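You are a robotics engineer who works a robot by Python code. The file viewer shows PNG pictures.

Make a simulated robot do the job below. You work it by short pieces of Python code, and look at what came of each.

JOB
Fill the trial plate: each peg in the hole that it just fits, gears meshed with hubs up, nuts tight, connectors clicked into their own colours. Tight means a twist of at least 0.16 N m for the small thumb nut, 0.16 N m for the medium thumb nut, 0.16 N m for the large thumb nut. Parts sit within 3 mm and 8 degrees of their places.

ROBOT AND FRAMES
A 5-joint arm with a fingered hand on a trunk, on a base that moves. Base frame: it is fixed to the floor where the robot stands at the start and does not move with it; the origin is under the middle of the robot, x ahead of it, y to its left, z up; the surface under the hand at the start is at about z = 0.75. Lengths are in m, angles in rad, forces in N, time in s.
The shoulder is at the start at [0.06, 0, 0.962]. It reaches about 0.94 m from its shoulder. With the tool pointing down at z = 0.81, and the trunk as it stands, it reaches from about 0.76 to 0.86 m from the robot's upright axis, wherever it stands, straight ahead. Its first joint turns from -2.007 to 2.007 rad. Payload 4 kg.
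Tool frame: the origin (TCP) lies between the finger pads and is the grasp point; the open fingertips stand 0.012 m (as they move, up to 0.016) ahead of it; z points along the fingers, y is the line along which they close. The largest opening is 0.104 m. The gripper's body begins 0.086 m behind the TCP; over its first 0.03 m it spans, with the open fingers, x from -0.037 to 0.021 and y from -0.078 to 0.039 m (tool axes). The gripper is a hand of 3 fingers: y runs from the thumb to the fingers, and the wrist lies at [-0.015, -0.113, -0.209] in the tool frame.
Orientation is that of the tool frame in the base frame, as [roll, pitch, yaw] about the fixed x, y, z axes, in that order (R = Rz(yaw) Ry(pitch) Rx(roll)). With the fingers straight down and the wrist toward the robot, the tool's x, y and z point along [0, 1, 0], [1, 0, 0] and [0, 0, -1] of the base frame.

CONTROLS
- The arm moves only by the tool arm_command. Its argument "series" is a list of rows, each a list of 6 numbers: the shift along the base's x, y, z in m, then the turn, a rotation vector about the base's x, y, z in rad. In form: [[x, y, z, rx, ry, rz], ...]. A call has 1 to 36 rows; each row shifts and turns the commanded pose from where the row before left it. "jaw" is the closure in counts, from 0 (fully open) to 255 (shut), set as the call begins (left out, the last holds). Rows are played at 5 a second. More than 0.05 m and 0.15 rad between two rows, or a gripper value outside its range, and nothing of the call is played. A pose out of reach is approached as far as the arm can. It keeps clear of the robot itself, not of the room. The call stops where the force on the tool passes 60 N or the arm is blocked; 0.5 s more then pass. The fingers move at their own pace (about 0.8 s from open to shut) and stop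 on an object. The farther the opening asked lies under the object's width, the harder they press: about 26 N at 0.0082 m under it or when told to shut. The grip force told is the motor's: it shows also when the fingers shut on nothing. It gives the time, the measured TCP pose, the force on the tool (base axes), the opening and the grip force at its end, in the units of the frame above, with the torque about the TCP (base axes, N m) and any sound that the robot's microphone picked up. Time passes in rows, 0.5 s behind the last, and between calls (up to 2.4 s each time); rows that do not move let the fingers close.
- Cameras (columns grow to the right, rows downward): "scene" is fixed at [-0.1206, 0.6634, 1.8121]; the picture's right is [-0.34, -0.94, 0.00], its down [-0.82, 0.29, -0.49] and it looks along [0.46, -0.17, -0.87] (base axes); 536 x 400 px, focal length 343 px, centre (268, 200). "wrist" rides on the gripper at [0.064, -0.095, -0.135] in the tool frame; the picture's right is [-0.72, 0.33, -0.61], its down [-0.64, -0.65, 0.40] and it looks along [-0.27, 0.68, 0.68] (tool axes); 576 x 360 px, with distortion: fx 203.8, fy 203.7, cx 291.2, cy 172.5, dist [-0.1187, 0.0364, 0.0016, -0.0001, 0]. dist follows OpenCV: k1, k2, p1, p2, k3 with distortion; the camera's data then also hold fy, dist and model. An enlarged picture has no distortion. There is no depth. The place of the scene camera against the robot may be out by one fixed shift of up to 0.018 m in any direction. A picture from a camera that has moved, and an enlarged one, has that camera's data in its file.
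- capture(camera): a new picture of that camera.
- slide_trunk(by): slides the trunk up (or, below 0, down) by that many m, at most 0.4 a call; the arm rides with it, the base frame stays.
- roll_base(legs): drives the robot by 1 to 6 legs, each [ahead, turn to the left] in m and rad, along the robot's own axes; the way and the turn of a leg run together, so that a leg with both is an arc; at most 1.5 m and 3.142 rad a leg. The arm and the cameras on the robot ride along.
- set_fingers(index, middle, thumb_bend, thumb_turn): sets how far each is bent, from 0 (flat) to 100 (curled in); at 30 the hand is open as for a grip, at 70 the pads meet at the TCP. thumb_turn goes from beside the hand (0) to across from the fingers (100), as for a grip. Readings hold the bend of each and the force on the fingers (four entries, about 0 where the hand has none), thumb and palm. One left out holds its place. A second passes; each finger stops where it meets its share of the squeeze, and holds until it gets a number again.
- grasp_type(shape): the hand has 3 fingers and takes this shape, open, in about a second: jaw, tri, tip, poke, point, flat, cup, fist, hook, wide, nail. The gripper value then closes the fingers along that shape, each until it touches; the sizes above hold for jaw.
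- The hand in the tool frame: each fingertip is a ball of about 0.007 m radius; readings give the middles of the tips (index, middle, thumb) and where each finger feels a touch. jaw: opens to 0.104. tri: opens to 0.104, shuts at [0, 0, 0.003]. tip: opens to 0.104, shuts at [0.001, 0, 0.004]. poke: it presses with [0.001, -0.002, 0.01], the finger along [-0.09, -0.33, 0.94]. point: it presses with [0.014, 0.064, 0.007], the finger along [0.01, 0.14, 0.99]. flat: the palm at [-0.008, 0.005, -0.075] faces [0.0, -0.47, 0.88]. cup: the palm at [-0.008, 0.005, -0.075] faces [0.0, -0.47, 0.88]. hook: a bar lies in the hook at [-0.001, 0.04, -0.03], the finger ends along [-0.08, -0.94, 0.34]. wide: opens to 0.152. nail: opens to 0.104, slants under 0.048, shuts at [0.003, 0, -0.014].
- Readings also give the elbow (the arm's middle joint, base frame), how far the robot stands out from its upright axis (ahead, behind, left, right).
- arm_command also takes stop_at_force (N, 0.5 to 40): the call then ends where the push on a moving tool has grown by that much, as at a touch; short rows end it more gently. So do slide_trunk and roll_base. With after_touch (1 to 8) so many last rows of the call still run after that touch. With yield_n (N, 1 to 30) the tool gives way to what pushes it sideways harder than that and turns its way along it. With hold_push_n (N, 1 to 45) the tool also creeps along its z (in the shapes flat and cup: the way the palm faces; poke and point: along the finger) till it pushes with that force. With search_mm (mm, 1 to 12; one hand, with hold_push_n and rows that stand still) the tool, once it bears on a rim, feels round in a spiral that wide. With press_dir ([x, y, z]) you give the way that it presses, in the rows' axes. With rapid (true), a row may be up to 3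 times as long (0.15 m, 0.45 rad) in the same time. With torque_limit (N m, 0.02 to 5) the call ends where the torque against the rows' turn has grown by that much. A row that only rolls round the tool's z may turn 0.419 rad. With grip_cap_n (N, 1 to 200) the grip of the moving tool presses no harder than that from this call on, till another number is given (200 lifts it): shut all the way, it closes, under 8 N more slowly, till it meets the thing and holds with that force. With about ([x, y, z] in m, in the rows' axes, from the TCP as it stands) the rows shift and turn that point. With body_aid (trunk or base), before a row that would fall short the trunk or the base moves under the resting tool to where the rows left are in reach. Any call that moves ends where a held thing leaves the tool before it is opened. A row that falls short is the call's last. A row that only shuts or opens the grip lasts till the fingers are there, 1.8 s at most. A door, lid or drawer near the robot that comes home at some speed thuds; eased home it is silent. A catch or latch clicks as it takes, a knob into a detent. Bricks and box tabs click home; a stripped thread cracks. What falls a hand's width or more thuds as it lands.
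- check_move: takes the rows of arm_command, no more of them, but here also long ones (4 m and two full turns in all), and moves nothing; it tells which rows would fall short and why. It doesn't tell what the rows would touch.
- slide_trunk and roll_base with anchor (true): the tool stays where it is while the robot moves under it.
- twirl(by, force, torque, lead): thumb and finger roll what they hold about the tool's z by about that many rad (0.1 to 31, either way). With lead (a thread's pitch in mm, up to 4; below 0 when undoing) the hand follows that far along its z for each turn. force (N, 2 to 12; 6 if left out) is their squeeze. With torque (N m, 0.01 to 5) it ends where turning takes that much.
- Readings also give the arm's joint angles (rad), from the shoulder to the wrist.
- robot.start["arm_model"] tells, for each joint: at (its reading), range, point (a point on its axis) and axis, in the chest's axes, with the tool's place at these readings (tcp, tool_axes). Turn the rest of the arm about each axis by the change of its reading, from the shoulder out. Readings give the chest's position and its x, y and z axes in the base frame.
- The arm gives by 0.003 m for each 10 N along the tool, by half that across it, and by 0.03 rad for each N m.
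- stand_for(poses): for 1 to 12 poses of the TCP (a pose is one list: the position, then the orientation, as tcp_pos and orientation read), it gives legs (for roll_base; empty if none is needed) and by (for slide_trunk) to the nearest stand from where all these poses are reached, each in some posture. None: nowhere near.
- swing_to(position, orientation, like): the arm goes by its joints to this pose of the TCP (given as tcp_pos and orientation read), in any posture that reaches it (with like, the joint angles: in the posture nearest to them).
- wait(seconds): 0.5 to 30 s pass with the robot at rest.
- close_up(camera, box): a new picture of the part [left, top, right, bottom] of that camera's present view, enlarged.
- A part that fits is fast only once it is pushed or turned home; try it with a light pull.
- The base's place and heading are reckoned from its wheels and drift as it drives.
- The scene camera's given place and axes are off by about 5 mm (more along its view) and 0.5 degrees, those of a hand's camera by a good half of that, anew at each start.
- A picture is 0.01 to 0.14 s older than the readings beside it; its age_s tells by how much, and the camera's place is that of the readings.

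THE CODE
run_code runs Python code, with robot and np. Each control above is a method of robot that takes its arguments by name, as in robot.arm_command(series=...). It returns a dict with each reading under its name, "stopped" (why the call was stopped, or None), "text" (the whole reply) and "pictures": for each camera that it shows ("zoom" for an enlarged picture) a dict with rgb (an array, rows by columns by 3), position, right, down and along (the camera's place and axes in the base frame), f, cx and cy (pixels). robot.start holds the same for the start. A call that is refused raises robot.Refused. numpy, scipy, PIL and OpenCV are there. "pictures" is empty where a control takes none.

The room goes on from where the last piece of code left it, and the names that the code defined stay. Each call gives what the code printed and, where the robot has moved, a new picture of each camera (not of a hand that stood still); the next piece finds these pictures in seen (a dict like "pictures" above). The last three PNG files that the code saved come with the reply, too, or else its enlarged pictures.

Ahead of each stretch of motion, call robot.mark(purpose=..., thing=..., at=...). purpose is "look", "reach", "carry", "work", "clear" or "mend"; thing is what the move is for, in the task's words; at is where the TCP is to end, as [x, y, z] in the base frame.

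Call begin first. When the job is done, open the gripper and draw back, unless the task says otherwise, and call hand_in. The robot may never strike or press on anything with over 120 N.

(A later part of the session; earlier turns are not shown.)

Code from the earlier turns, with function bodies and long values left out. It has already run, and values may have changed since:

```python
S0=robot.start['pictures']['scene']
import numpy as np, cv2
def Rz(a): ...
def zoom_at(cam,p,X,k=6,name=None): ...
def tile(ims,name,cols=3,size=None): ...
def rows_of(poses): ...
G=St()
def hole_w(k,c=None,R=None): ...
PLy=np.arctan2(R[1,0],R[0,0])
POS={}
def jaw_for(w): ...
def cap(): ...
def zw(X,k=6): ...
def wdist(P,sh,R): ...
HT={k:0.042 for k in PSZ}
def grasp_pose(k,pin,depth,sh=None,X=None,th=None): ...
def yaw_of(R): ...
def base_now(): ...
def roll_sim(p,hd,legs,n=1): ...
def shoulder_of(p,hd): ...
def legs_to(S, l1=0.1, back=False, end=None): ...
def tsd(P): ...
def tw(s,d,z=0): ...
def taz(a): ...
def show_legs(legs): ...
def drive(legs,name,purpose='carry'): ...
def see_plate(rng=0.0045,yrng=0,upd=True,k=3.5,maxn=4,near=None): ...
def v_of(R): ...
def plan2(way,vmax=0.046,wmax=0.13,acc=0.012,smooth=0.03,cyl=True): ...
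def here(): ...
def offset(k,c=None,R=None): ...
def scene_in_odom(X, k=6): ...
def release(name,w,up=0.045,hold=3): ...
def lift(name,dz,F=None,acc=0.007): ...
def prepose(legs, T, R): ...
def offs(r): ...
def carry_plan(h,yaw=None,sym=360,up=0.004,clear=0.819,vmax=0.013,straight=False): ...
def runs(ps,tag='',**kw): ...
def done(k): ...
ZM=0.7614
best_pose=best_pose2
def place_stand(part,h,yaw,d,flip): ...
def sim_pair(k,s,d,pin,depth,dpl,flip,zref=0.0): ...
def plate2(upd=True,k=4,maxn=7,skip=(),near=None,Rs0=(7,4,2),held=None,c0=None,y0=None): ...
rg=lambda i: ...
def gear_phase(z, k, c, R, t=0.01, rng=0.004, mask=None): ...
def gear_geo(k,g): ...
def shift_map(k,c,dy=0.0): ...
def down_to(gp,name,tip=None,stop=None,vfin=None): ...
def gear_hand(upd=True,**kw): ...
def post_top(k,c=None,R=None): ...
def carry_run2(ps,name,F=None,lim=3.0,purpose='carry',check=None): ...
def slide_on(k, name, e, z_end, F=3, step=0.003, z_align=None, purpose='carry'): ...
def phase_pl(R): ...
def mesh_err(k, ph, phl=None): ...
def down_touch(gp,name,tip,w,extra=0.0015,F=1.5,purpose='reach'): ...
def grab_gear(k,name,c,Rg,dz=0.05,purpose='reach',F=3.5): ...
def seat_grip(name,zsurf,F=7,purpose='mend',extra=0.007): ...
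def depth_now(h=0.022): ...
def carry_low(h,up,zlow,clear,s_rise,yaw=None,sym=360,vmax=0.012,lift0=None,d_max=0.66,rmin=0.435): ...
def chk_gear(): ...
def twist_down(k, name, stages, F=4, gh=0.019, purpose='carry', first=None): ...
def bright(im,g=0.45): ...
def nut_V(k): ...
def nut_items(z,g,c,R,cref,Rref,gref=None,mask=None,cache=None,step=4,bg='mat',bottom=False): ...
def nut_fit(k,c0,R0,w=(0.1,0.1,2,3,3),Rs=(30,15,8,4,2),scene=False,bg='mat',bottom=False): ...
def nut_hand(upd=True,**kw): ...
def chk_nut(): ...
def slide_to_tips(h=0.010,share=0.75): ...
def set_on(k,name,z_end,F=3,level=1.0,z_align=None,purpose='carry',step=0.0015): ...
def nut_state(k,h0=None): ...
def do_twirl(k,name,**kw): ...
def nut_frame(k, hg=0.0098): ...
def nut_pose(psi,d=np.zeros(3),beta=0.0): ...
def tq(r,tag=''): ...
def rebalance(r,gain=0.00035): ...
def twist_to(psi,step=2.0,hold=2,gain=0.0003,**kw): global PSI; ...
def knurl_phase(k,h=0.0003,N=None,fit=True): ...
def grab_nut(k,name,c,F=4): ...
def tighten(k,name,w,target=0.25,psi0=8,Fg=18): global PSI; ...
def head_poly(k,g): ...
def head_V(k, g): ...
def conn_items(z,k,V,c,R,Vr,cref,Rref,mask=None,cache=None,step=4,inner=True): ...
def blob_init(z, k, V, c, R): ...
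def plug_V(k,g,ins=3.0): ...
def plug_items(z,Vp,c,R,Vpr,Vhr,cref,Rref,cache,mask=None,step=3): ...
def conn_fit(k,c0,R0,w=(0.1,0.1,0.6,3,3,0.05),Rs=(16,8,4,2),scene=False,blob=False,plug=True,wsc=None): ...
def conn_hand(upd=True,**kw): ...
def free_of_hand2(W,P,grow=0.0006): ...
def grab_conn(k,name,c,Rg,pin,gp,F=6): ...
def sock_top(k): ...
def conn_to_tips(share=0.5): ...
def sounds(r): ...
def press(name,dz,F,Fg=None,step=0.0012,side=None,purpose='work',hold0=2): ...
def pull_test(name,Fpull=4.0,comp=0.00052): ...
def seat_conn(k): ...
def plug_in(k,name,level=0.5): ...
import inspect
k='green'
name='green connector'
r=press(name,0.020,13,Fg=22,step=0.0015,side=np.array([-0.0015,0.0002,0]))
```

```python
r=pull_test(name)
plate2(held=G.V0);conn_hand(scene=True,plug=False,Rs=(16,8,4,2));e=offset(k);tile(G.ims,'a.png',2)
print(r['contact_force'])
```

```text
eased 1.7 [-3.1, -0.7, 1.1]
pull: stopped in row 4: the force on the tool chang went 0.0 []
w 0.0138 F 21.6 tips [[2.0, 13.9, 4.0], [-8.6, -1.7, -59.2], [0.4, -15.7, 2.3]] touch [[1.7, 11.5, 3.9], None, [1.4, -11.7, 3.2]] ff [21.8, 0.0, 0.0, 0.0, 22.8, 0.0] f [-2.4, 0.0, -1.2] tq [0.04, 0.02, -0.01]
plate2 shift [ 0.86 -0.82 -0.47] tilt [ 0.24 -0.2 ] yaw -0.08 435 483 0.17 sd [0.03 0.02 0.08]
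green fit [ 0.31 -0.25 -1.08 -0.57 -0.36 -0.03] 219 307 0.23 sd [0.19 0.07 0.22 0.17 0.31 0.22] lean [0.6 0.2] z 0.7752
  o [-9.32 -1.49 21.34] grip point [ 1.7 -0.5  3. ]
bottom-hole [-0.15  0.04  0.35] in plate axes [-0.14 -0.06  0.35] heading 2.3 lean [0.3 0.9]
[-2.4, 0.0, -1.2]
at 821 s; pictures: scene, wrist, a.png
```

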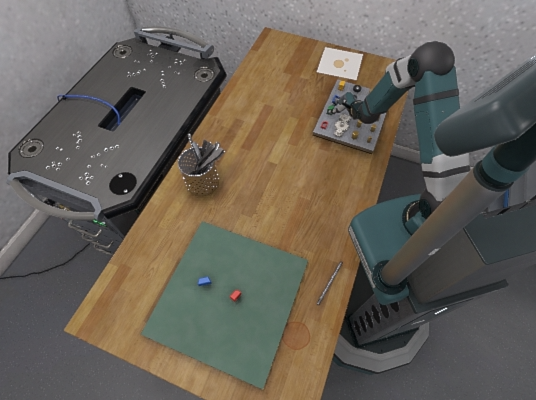

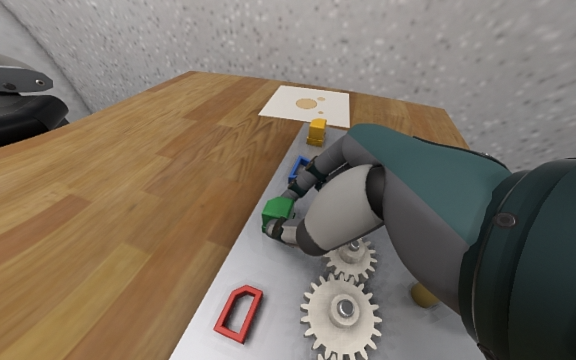

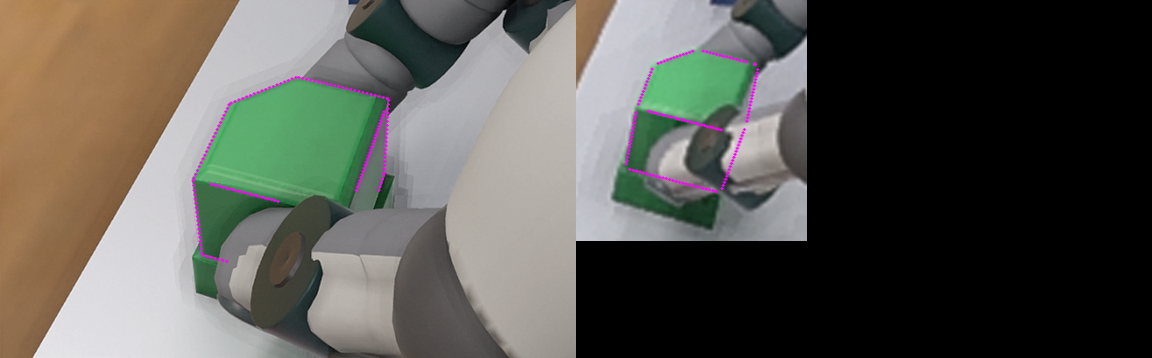

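```python
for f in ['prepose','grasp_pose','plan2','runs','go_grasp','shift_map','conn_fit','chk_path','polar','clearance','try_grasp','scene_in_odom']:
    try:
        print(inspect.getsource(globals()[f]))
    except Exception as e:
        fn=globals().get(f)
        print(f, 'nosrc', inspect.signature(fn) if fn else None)
p,hd=base_now();print(tsd(np.r_[p,0]),taz(hd))
legs=[[-0.43,-0.655]];show_legs(legs)
pe,he=roll_sim(p,hd,legs)[-1];sh=np.r_[shoulder_of(pe,he)[:2],G.sh[2]];s_,d_=tsd(sh)[0][:2];print(s_,d_)
sim_pair('red',s_,d_,0,0.0085,0.0,False);sim_pair('red',s_,d_,180,0.0085,0.0,False)
print(POS['red'],POS['blue'],HT['red'],HT['blue'])
```

```text
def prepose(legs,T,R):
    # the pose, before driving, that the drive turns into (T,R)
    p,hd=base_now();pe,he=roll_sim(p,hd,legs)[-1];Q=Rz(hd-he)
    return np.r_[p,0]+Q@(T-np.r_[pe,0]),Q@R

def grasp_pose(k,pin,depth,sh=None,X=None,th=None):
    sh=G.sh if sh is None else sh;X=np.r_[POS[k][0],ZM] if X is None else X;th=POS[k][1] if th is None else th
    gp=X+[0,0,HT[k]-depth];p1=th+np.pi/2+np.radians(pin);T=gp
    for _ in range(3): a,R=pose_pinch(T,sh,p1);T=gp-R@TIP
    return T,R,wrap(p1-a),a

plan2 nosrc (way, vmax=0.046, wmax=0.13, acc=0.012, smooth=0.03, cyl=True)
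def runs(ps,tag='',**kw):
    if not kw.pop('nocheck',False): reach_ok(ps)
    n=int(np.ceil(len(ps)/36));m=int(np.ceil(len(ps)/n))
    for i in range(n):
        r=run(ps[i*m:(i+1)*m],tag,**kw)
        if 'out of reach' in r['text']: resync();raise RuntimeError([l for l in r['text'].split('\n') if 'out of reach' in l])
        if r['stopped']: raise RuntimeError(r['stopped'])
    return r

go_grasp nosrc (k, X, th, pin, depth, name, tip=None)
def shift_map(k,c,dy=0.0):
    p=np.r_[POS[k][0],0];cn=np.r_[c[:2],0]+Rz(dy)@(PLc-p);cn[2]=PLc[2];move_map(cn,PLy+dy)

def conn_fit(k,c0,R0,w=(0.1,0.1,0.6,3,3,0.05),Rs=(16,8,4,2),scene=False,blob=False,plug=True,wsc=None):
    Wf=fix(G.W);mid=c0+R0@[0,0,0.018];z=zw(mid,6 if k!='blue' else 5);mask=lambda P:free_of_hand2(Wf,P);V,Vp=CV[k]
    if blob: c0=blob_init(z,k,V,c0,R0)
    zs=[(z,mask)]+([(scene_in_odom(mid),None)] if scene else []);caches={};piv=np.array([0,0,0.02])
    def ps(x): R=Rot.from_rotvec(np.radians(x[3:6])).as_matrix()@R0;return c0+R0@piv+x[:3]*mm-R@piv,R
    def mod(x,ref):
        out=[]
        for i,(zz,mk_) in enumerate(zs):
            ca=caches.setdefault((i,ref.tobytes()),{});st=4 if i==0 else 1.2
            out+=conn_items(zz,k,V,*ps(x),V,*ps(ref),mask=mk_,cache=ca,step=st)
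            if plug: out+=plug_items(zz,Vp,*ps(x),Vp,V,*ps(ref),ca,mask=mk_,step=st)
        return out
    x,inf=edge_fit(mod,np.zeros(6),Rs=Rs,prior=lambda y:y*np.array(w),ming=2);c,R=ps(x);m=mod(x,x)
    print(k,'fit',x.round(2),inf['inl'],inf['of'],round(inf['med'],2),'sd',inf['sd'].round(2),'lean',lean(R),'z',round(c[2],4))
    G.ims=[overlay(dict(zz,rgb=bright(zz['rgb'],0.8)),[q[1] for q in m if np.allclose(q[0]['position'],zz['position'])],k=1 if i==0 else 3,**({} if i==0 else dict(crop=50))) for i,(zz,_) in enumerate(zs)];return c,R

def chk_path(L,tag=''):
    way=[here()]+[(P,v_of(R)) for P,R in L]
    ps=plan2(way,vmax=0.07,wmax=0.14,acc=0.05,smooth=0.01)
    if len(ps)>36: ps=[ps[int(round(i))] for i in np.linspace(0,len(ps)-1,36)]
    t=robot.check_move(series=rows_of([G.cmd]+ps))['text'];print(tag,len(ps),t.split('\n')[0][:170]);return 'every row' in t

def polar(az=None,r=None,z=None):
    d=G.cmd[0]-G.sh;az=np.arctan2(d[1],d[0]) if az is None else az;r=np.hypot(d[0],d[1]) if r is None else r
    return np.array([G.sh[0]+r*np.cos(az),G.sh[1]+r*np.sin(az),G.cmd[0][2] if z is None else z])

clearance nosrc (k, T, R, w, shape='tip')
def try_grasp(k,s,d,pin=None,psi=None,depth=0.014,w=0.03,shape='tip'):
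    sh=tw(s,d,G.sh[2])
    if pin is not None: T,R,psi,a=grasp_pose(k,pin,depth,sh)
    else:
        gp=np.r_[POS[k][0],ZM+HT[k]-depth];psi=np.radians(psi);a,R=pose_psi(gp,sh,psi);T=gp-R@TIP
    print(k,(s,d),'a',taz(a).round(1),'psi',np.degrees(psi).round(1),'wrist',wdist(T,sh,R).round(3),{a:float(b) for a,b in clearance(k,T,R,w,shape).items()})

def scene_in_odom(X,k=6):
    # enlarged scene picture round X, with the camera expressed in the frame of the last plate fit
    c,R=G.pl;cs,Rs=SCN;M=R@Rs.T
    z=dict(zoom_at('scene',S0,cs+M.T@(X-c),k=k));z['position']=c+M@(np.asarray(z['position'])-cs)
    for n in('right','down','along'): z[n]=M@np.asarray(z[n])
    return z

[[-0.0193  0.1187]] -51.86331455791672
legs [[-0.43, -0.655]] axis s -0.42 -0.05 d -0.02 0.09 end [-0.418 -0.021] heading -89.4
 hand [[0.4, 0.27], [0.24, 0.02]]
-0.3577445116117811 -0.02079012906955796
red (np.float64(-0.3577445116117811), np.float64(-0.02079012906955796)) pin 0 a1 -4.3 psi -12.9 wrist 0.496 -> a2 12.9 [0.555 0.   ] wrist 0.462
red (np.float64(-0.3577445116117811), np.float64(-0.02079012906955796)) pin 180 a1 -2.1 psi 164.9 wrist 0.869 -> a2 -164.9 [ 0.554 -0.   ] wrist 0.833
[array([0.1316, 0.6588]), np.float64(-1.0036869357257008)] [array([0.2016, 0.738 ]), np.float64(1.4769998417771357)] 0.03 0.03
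at 821 s; pictures: none, as the robot has not moved
```

```python
k='red';nm='red connector'
T,R,psi,a=grasp_pose(k,0,0.0085,sh)
Tp,Rp_=prepose(legs,T+[0,0,0.065],R)
p0,v0=here();v1=v_of(Rp_)
via=tw(0.03,0.67,0.865)
print(tsd(Tp),Tp,tsd(via))
r=release('green connector',0.033,up=0.045,hold=3);done('green')
p0,v0=here()
ps=plan2([(p0,v0),(via,(v0+v1)/2/np.linalg.norm((v0+v1)/2)),(Tp,v1)],smooth=0.06,acc=0.012)
print(len(ps),[tuple(tsd(P)[0].round(2))+(round(P[2],3),) for P,_ in ps[::3]])
print(robot.check_move(series=rows_of([G.cmd]+ps))['text'][:200])
```

```text
[[-0.3295  0.6576]] [0.1785 0.7027 0.8515] [[0.03 0.67]]
22 [(np.float64(0.47), np.float64(0.56), np.float64(0.846)), (np.float64(0.39), np.float64(0.61), np.float64(0.849)), (np.float64(0.27), np.float64(0.66), np.float64(0.855)), (np.float64(0.13), np.float64(0.68), np.float64(0.861)), (np.float64(-0.0), np.float64(0.68), np.float64(0.864)), (np.float64(-0.14), np.float64(0.69), np.float64(0.858)), (np.float64(-0.27), np.float64(0.68), np.float64(0.854)), (np.float64(-0.33), np.float64(0.66), np.float64(0.851))]
every row is in reach
fingertips at the last pose, as now bent (base frame): [[0.185, 0.725, 0.846], [0.192, 0.694, 0.895], [0.169, 0.68, 0.848]]
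at 823 s; pictures: scene, wrist
```

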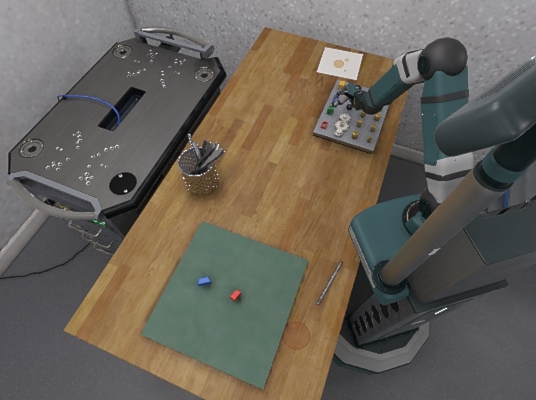

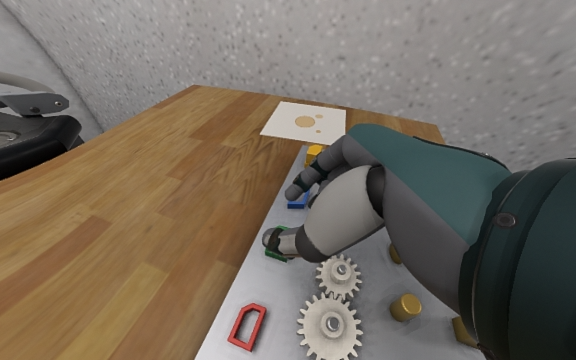

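```python
robot.mark(purpose='reach',thing=nm,at=(T+[0,0,0.065]).tolist())
r=runs(ps,'swing to red',jaw=jaw_for(0.03))
drive(legs,nm,'reach');cap()
print(tsd(G.T),tsd(G.sh))
I=[seat_conn('green'),seat_conn('yellow')] if False else []
c,Rg=conn_fit(k,np.r_[POS[k][0],ZM+(G.T-G.cmd[0])[2]*0.4],Rz(POS[k][1]),Rs=(30,16,8,4,2),w=(0.1,0.1,1.5,3,3,0.05),blob=True)
print(c,POS[k],np.degrees(yaw_of(Rg)-POS[k][1]));tile(G.ims,'a.png',1)
```

```text
legs [[-0.43, -0.655]] axis s -0.42 -0.05 d -0.02 0.09 end [-0.418 -0.021] heading -89.4
 hand [[-0.33, 0.63], [-0.34, 0.59]]
drove None t 2.7 landed off [  5.5 -11.7] 1.75 [-0.3242, 0.2318, -0.662] [-0.3227, 0.2306, 1.0427]
[[-0.3448  0.591 ]] [[-0.3464 -0.0242]]
red fit [-1.75 -3.12 -0.1  -0.13 -0.09 -0.23] 133 158 0.09 sd [0.17 0.04 0.37 0.17 0.19 0.17] lean [-0.1  0.1] z 0.7612
[0.1299 0.6556 0.7612] [array([0.1316, 0.6588]), np.float64(-1.0036869357257008)] -0.23106646023043761
at 830 s; pictures: scene, wrist, a.png
```

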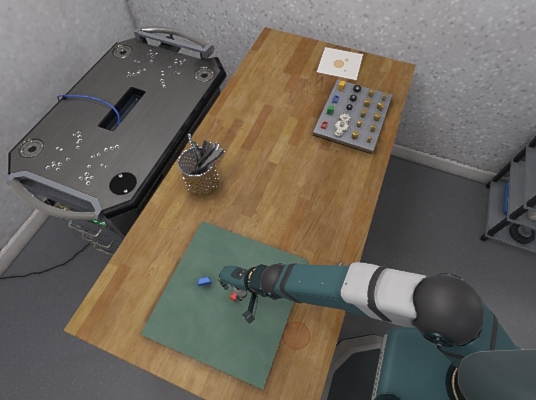

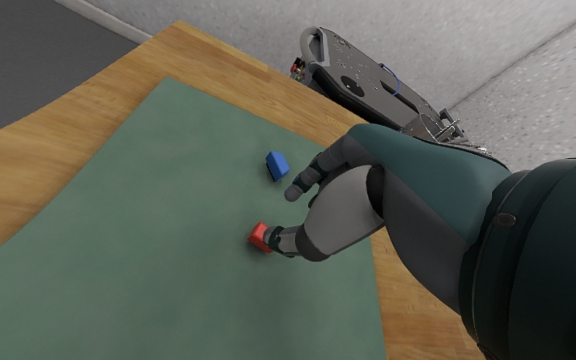

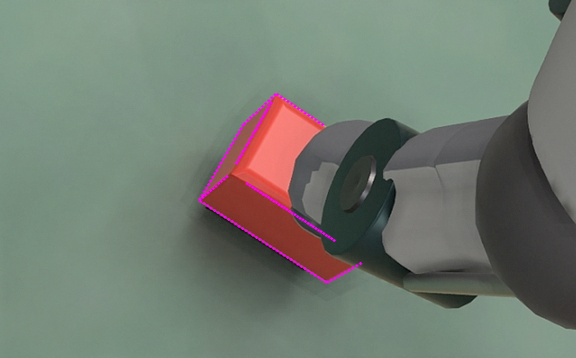

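```python
shift_map(k,c,yaw_of(Rg)-POS[k][1])
S0=robot.capture(camera='scene')['pictures']['scene'] if False else S0
import inspect
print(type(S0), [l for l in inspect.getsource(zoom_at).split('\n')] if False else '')
I=[seat_conn('green'),seat_conn('yellow')]
T,R,psi,a=grasp_pose(k,0,0.0085);print(np.degrees(psi),taz(a),wdist(T,G.sh,R))
p0,v0=here();v=v_of(R);G.psi=psi
ps=plan2([(p0,v0),(T+[0,0,0.028],v)],acc=0.012)
robot.mark(purpose='reach',thing=nm,at=T.tolist())
r=runs(ps,'down');cap()
c,Rg=conn_fit(k,np.r_[POS[k][0],ZM+(G.T-G.cmd[0])[2]*0.4],Rz(POS[k][1]),Rs=(16,8,4,2),w=(0.1,0.1,1.5,3,3,0.05))
print(c,POS[k],np.degrees(yaw_of(Rg)-POS[k][1]));tile(G.ims+I,'a.png',3)
```

```text
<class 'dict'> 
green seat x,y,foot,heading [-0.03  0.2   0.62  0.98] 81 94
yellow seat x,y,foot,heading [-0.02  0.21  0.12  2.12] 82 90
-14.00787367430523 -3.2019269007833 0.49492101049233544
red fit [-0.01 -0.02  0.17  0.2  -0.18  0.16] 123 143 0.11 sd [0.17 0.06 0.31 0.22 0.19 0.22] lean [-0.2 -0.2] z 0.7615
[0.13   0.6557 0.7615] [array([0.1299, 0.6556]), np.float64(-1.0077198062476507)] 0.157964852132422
at 832 s; pictures: scene, wrist, a.png
```

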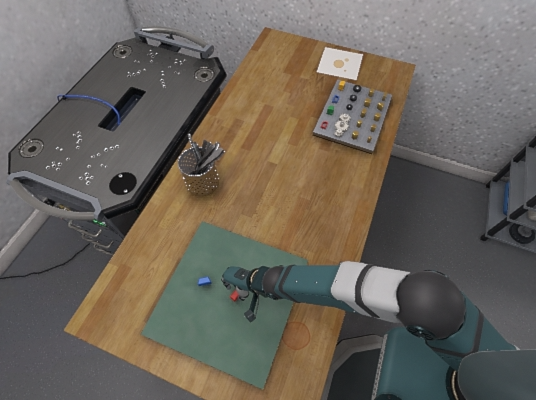

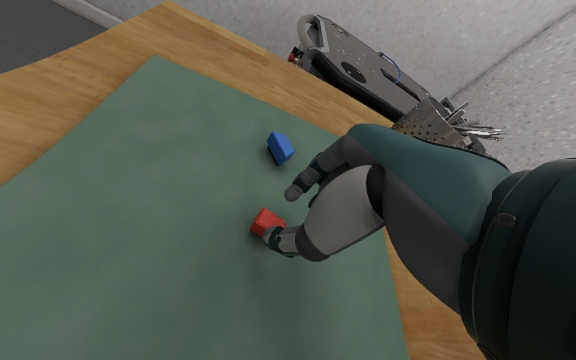

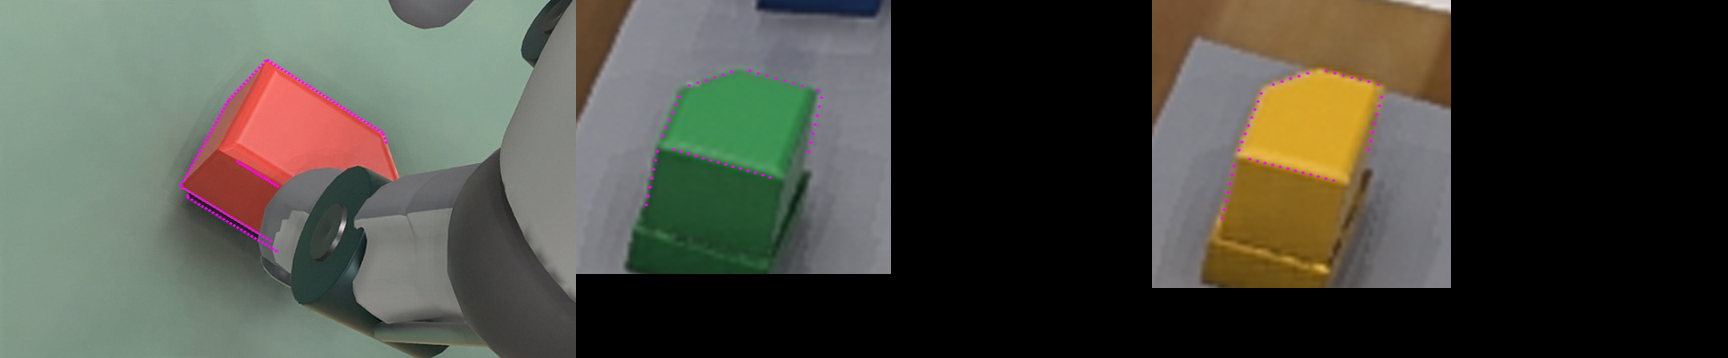

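```python
grab_conn(k,nm,c,Rg,0,(-0.002,0,0.0212));I=list(G.ims)
print(offs(G.r),G.r['gripper_width'])
tile(I,'a.png',2)
```

```text
move [ -1.    1.2 -28. ] psi -14.0
w 0.0141 F 5.7 tips [[0.8, 11.9, 4.0], [-8.1, -3.5, -56.4], [-0.1, -17.2, 3.9]] touch [[1.5, 7.2, 3.1], None, [0.7, -11.9, 3.2]] ff [5.2, 0.1, 0.0, 0.0, 5.2, 0.1] f [0.18, 0.04, 0.08] tq [0.02, 0.01, -0.01]
red fit [ 0.07 -0.29 -0.13  0.58 -0.26  0.78] 156 173 0.17 sd [0.21 0.07 0.32 0.15 0.21 0.14] lean [-0.3 -0.6] z 0.7616
  o [-5.76 -1.37 24.26] grip point [-0.  -1.6  3.8]
[[0.7, -4.7, -0.9], [0.8, 5.3, -0.7]] 0.0141
at 835 s; pictures: scene, wrist, a.png
```

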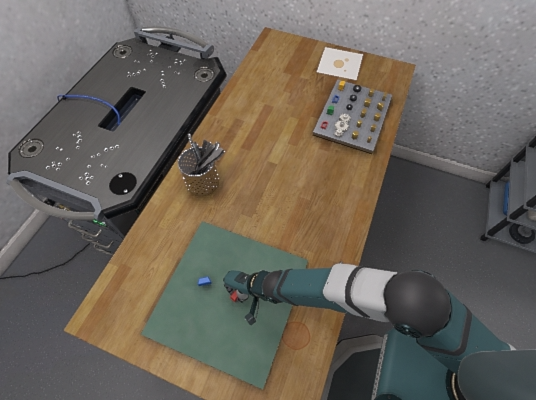

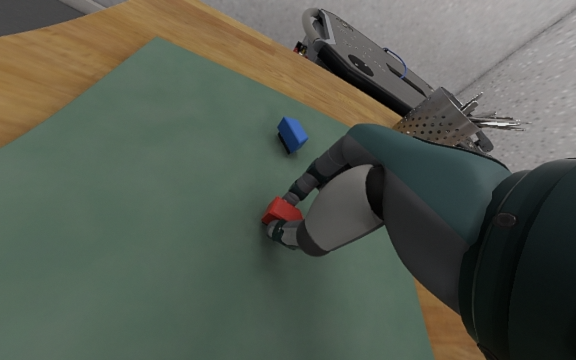

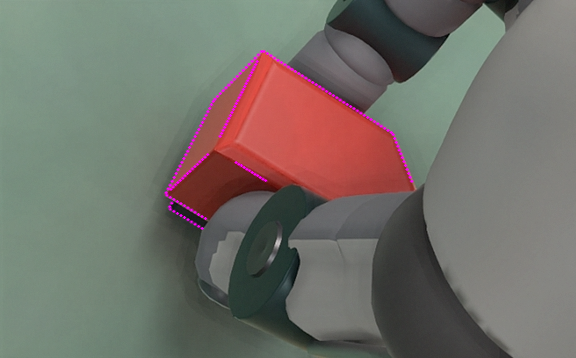

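```python
lift(nm,0.06,F=10);conn_hand();I=list(G.ims)
for d in(0.0,0.02,0.04):
    a2,S,T2,R2=place_stand(G.part,hole_w(k),PLy,d,False);print(d,taz(a2).round(1),tsd(S).round(3),wdist(T2,S,R2).round(3))
a2,S,T2,R2=place_stand(G.part,hole_w(k),PLy,0.02,False)
legs=legs_to(S,0.3);show_legs(legs)
tile(I,'a.png',2)
```

```text
w 0.012 F 9.7 tips [[0.8, 11.9, 4.0], [-7.7, -3.3, -57.9], [0.5, -15.8, 3.6]] touch [[1.6, 8.2, 4.5], None, [-0.1, -11.3, 2.7]] ff [9.2, 0.0, 0.0, 0.1, 9.2, 0.1] f [-1.6, 1.3, -0.2] tq [-0.02, 0.0, 0.0]
red fit [-0.19  0.07  0.57 -0.55  0.85  1.4 ] 159 165 0.17 sd [0.21 0.07 0.31 0.16 0.22 0.14] lean [ 0.6 -0. ] z 0.8229
  o [-5.49 -1.85 23.73] grip point [ 0.3 -1.8  3.2]
0.0 11.2 [[ 0.536 -0.   ]] 0.456
0.02 11.2 [[0.532 0.02 ]] 0.436
0.04 11.2 [[0.528 0.04 ]] 0.416
legs [[0.3, 0.001], [0.578, 0.0]] axis s -0.37 0.47 d -0.02 0.02 end [0.472 0.017] heading -87.3
 hand [[-0.19, 0.6], [-0.04, 0.61], [0.25, 0.62], [0.54, 0.64]]
at 836 s; pictures: scene, wrist, a.png
```

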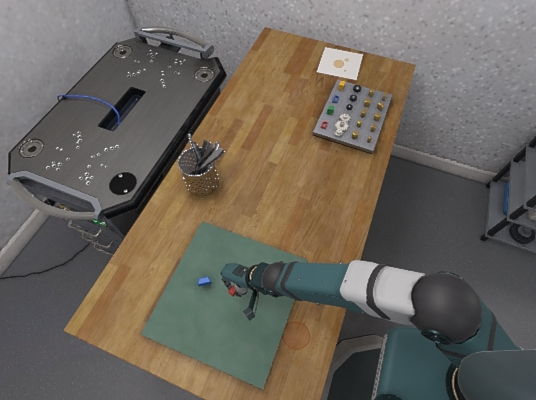

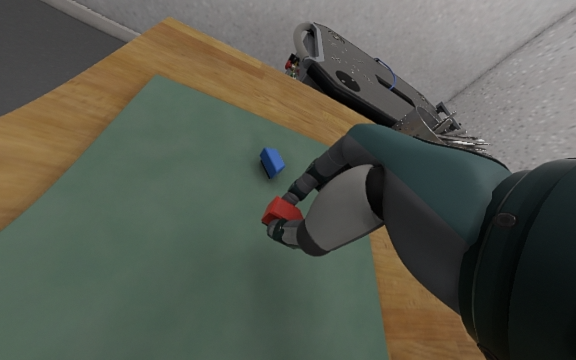

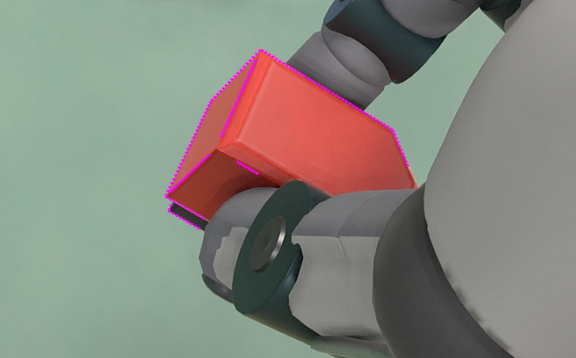

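```python
drive([[0.76,0.0]],nm,'carry');cap()
print(tsd(G.T),offs(G.r))
see_plate(rng=0.02,yrng=1.5)
plate2(held=G.V0);I=list(G.ims);conn_hand(scene=True)
for d in(0.02,):
    a2,S,T2,R2=place_stand(G.part,hole_w(k),PLy,d,False);print(d,taz(a2).round(1),tsd(S).round(3),wdist(T2,S,R2).round(3))
print(tsd(G.sh),taz(base_now()[1]))
tile(I[:4]+G.ims,'a.png',3)
```

```text
legs [[0.76, 0.0]] axis s -0.33 0.35 d -0.02 0.01 end [0.355 0.011] heading -87.4
 hand [[0.04, 0.61], [0.42, 0.63]]
drove None t 4.3 landed off [-9.5 -4.3] -1.15 [0.2677, -0.2399, -0.679] [0.2672, -0.241, 1.0427]
[[0.4282 0.62  ]] [[-0.1, -4.1, 0.3], [0.7, 4.6, -0.6]]
plate shift [4.7 1.7 0.9] yaw 0.49 tilt [0.2  0.11] score 1.04 609 628 0.07 sd [0.04 0.03 0.23]
plate2 shift [0.03 0.01 0.77] tilt [0.25 0.07] yaw 0.0 746 818 0.13 sd [0.03 0.02 0.19]
red fit [-1.05 -0.16  0.78  1.35 -1.32 -1.31] 275 409 0.58 sd [0.13 0.04 0.18 0.16 0.2  0.14] lean [-0.8 -1.5] z 0.8242
  o [-4.79 -2.18 23.06] grip point [ 0.8 -2.8  2.5]
0.02 12.5 [[0.545 0.02 ]] 0.447
[[ 0.4037 -0.0005]] -89.04704134577435
at 840 s; pictures: scene, wrist, a.png
```

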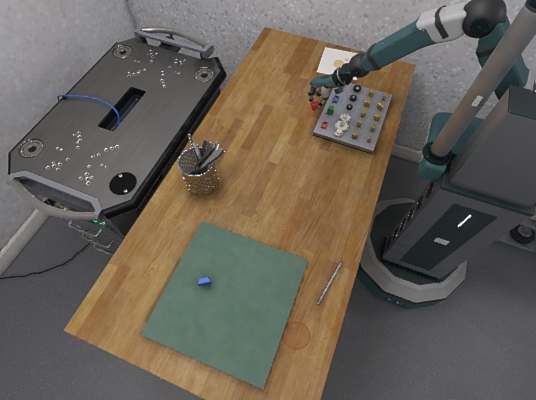

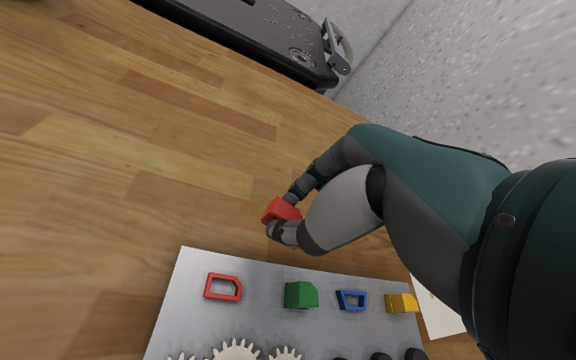

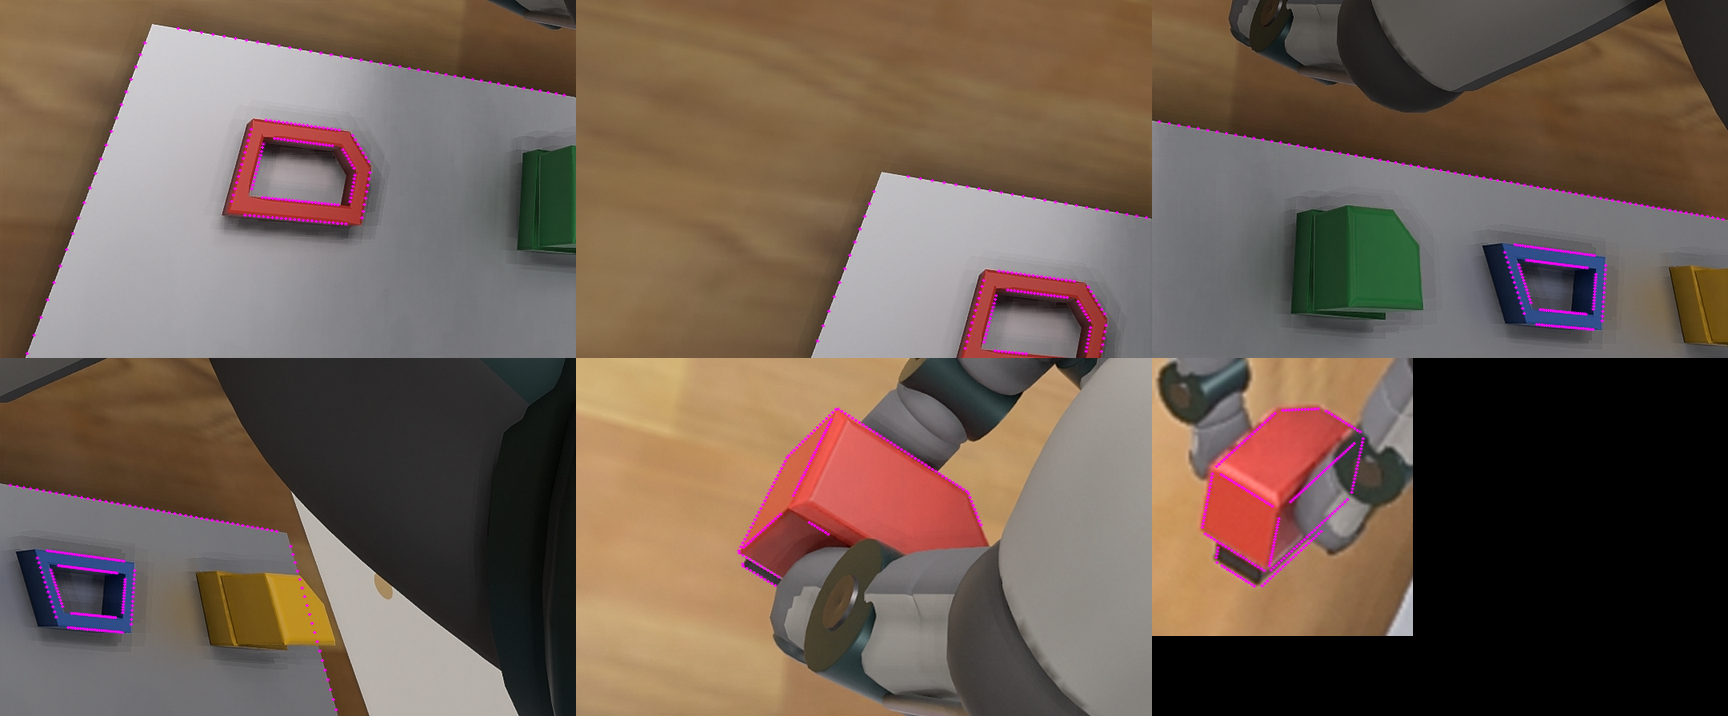

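```python
conn_hand(scene=False)
pA=G.part
a2,S,T2,R2=place_stand(G.part,hole_w(k),PLy,0.002,False);print(taz(a2).round(1),tsd(S).round(3))
L=0.5*(tsd(S)[0][0]+0.549)-tsd(G.sh)[0][0];print(L)
drive([[float(L),0.0]],nm,'carry');cap()
see_plate(rng=0.01,yrng=1.0)
plate2(held=G.V0);I=list(G.ims);conn_hand(scene=False)
T_,R_,e_=best_pose(sock_top(k),PLy,360)
print(tsd(G.sh),taz(base_now()[1]))
tile(I[:2]+G.ims,'a.png',3)
```

```text
red fit [ 0.65  0.21 -0.97 -0.32  0.5   0.16] 159 165 0.23 sd [0.2  0.07 0.3  0.14 0.18 0.15] lean [-0.3 -1.2] z 0.8232
  o [-5.14 -1.72 23.99] grip point [ 0.5 -2.1  3.4]
12.2 [[0.546 0.002]]
0.14366153917928864
legs [[0.144, 0.0]] axis s 0.36 0.49 d -0.0 0.0 end [0.487 0.001] heading -89.0
 hand [[0.5, 0.62], [0.57, 0.62]]
drove None t 1.4 landed off [-0.5  2.2] -0.08 [0.3796, -0.3294, -0.679] [0.3782, -0.3294, 1.0413]
plate shift [-3.2  1.6  0.1] yaw 0.04 tilt [ 0.06 -0.25] score 1.11 436 451 0.08 sd [0.05 0.04 0.24]
plate2 shift [-0.22 -0.03  1.7 ] tilt [0.01 0.26] yaw 0.07 439 459 0.14 sd [0.09 0.05 0.62]
red fit [-0.04  0.23  0.05 -0.12  0.42 -0.94] 157 161 0.15 sd [0.19 0.06 0.28 0.14 0.18 0.15] lean [ 0.1 -0.9] z 0.8229
  o [-4.88 -1.78 23.99] grip point [ 0.7 -1.9  3.4]
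heading error -0.4 -> -0.1, tilt 0.2
[[0.5482 0.0041]] -89.23729541384145
at 842 s; pictures: scene, wrist, a.png
```

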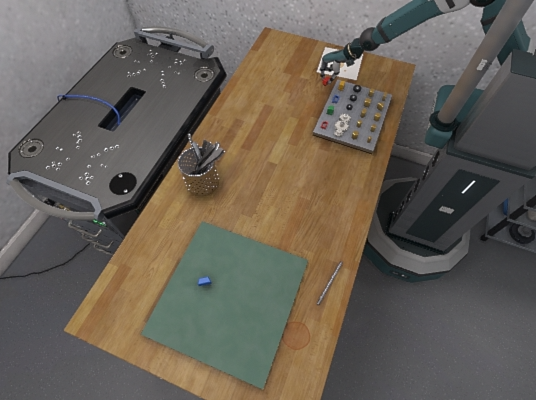

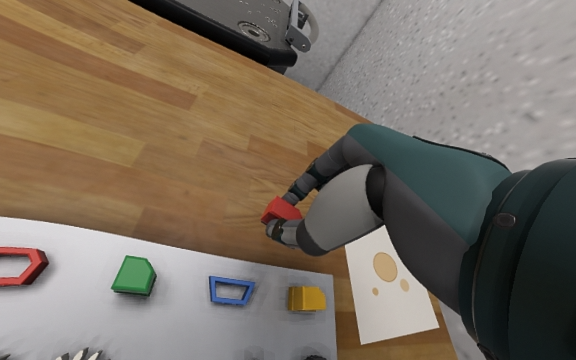

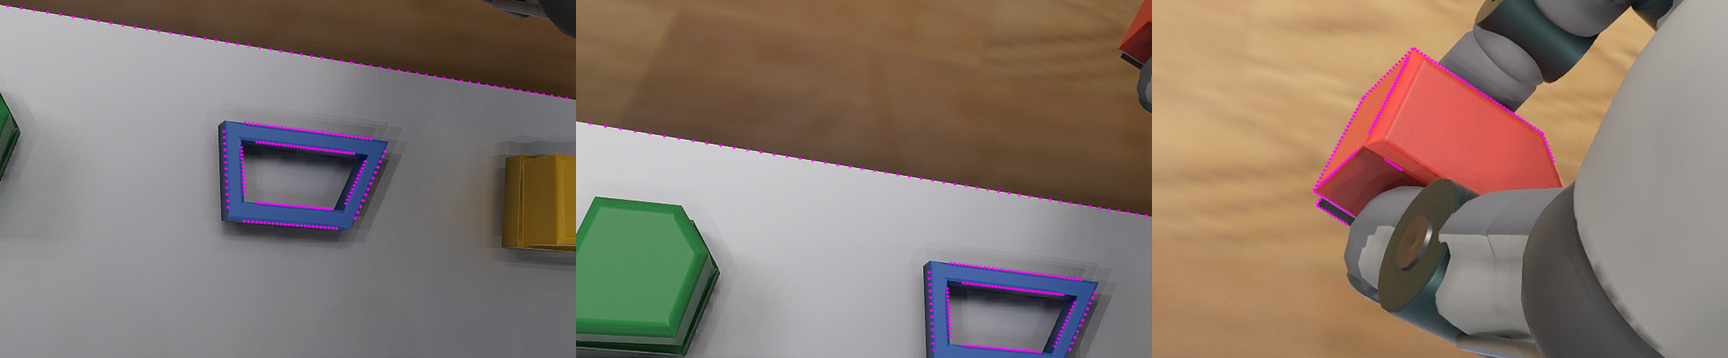

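```python
G.ims2=[];ps=carry_plan(sock_top(k),PLy,360,up=0.007,clear=0.813,vmax=0.0175,straight=True);carry_run2(ps,nm)
plate2(held=G.V0);I=list(G.ims);conn_hand(scene=True);I2=list(G.ims);e=offset(k);tile(I2+I[:2],'a.png',2)
```

```text
heading error -0.4 -> -0.1, tilt 0.2
16 rows
[[-0.4, -3.5, -0.4], [-1.0, 4.2, -0.5]] 9.6 9.7
plate2 shift [ 3.26 -0.25  0.86] tilt [-0.11  0.19] yaw -0.1 463 477 0.11 sd [0.04 0.06 0.17]
red fit [-0.12 -0.06  0.28  0.03  0.01 -0.01] 231 338 0.4 sd [0.11 0.07 0.18 0.16 0.15 0.14] lean [-0.3  0.1] z 0.792
  o [-4.77 -1.89 23.73] grip point [ 0.8 -2.1  3.2]
bottom-hole [-1.32  0.04 16.5 ] in plate axes [-1.06 -0.88 16.5 ] heading -0.1 lean [-0.4 -0.3]
at 845 s; pictures: scene, wrist, a.png
```

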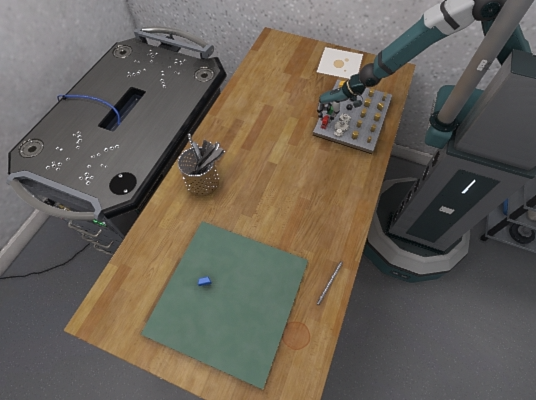

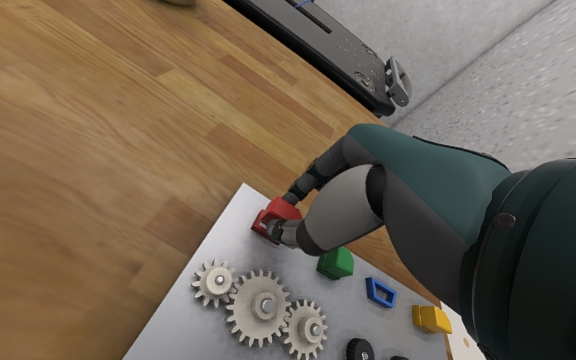

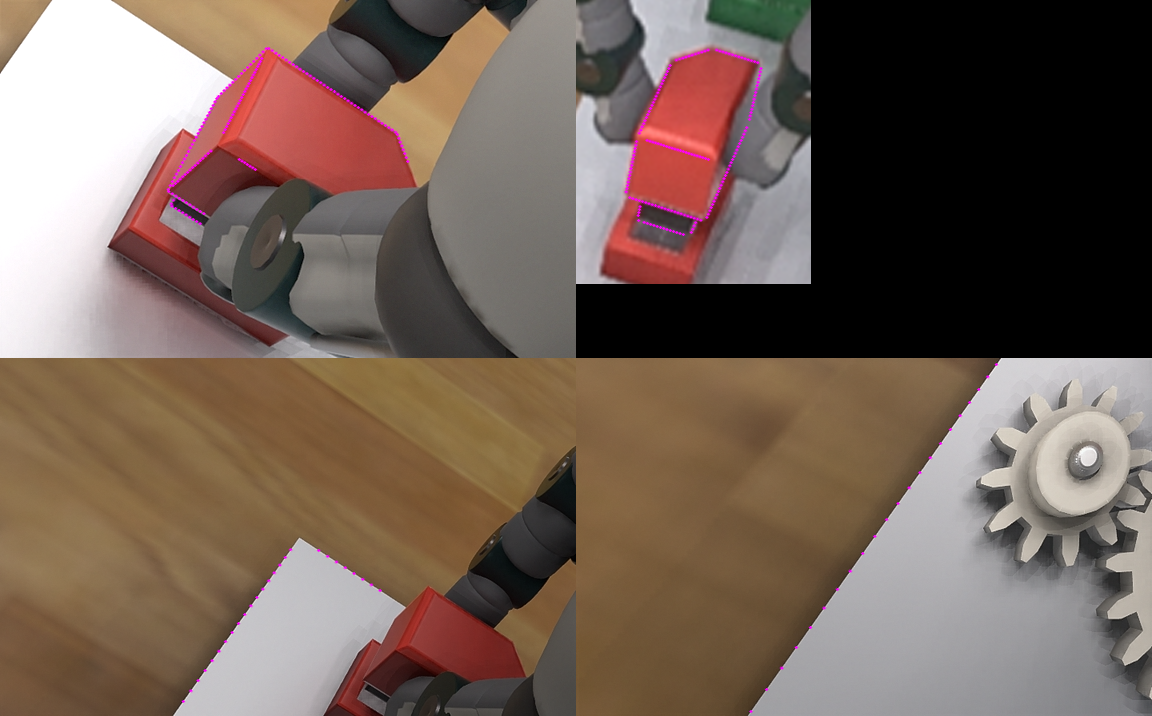

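```python
conn_to_tips();e=offset(k)
r=set_on(k,nm,0.002,F=4,level=0.5,z_align=0.0115)
plate2(held=G.V0);conn_hand(scene=True,plug=False,Rs=(10,6,3,2));e=offset(k);tile(G.ims,'a.png',2)
```

```text
slid 0.02
bottom-hole [-1.31  0.04 16.49] in plate axes [-1.05 -0.87 16.48] heading -0.1 lean [-0.4 -0.3]
stopped in row 9: the force on the tool changed by as much a foot height 6.3
w 0.0137 F 10.2 tips [[0.9, 11.0, 3.7], [-7.7, -3.3, -57.9], [1.0, -17.7, 2.5]] touch [[0.4, 7.0, 3.6], None, [1.1, -10.8, 3.0]] ff [9.1, 0.0, 0.0, 0.0, 9.1, 0.0] f [0.0, -0.1, 1.4] tq [-0.01, 0.02, -0.02]
[]
plate2 shift [-0.31 -0.44  0.94] tilt [-0.11  0.13] yaw 0.01 439 465 0.12 sd [0.04 0.06 0.17]
red fit [-0.19  0.01  0.1  -1.09  0.37 -0.67] 247 360 0.32 sd [0.08 0.06 0.13 0.25 0.24 0.14] lean [0.2 1.2] z 0.7815
  o [-4.76 -2.38 23.64] grip point [ 0.9 -2.1  3.1]
bottom-hole [ 0.12 -0.12  5.96] in plate axes [ 0.17 -0.03  5.96] heading -1.2 lean [-0.6  0.9]
at 848 s; pictures: scene, wrist, a.png
```

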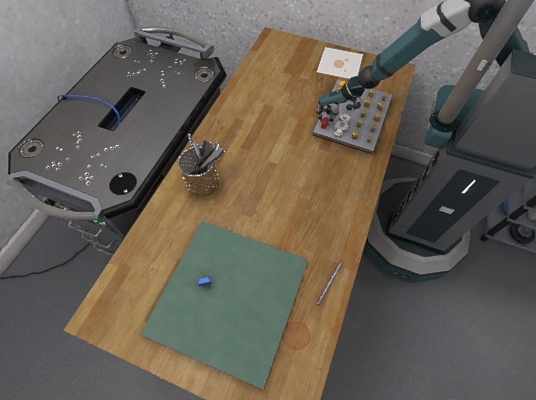

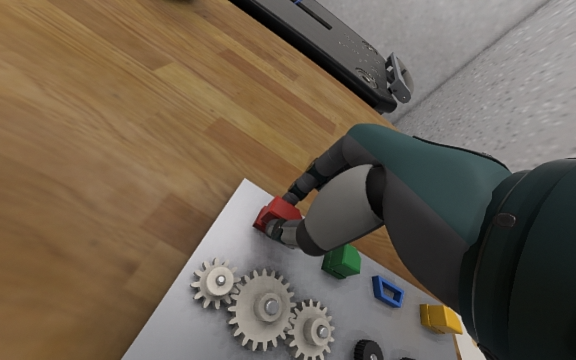

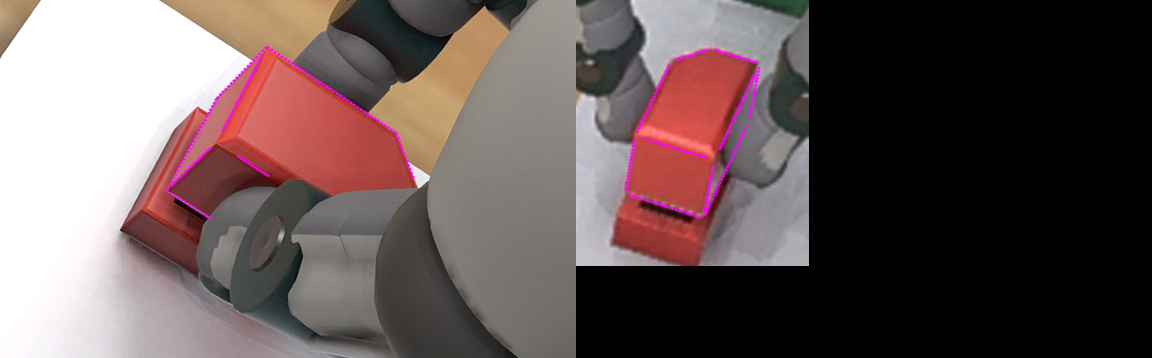

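```python
r=press(nm,0.019,14,Fg=22,step=0.0015)
plate2(held=G.V0);conn_hand(scene=True,plug=False,Rs=(16,8,4,2));e=offset(k);tile(G.ims,'a.png',2)
```

```text
stopped in row 11: the force on the tool chan went 6.8 ['heard: snap']
w 0.0113 F 22.0 tips [[0.4, 9.8, 4.3], [-7.7, -3.3, -57.9], [-0.1, -16.3, 3.1]] touch [[1.0, 7.1, 4.0], None, [0.1, -10.8, 2.4]] ff [21.7, 0.0, 0.1, 0.1, 22.4, 0.0] f [0.3, -0.6, 3.0] tq [0.01, 0.03, 0.07]
plate2 shift [-1.21  0.1   0.59] tilt [-0.11  0.16] yaw -0.08 405 441 0.13 sd [0.04 0.06 0.17]
red fit [ 0.44  0.65 -0.96  3.53  1.3   3.46] 140 312 0.66 sd [0.13 0.09 0.21 0.31 0.24 0.2 ] lean [ 1.6 -2.3] z 0.7736
  o [-3.7  -0.97 24.77] grip point [ 0.8 -1.5  4. ]
bottom-hole [-0.12  1.84 -1.62] in plate axes [-1.28  1.33 -1.62] heading 2.3 lean [ 2.7 -0.9]
at 851 s; pictures: scene, wrist, a.png
```

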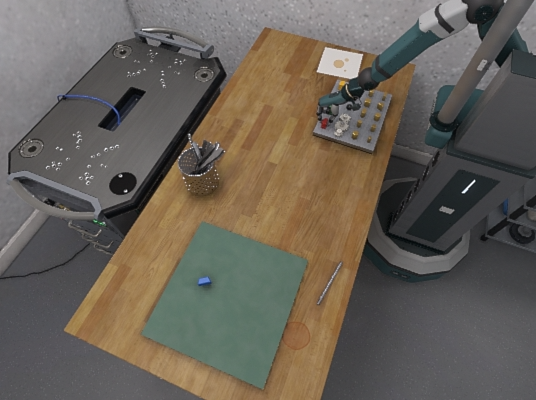

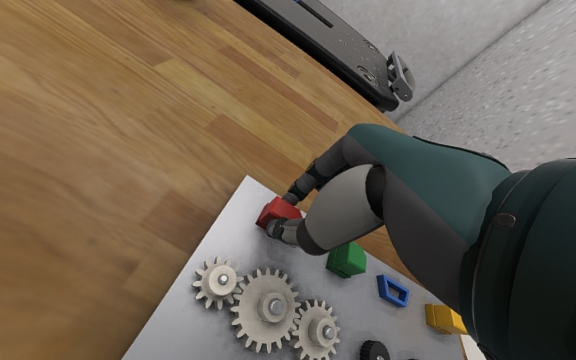

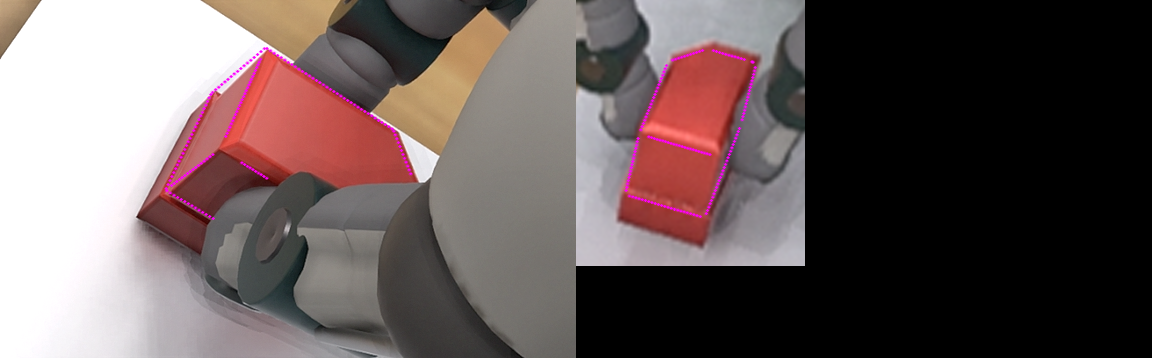

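```python
r=pull_test(nm,comp=0.0004)
mid=sock_top(k);tile([zw(mid,6)['rgb'],scene_in_odom(mid)['rgb']],'a.png',2)
```

```text
eased 0.8 [0.5, -1.1, 2.5]
pull: None went 4.6 []
w 0.0112 F 22.3 tips [[0.9, 11.6, 3.7], [-7.7, -3.3, -57.9], [-0.1, -16.3, 3.1]] touch [[1.2, 7.0, 3.5], None, [-0.8, -11.4, 3.1]] ff [21.0, 0.0, 0.1, 0.1, 20.4, 0.0] f [1.9, -0.1, -6.7] tq [0.03, -0.03, 0.0]
at 853 s; pictures: scene, wrist, a.png
```

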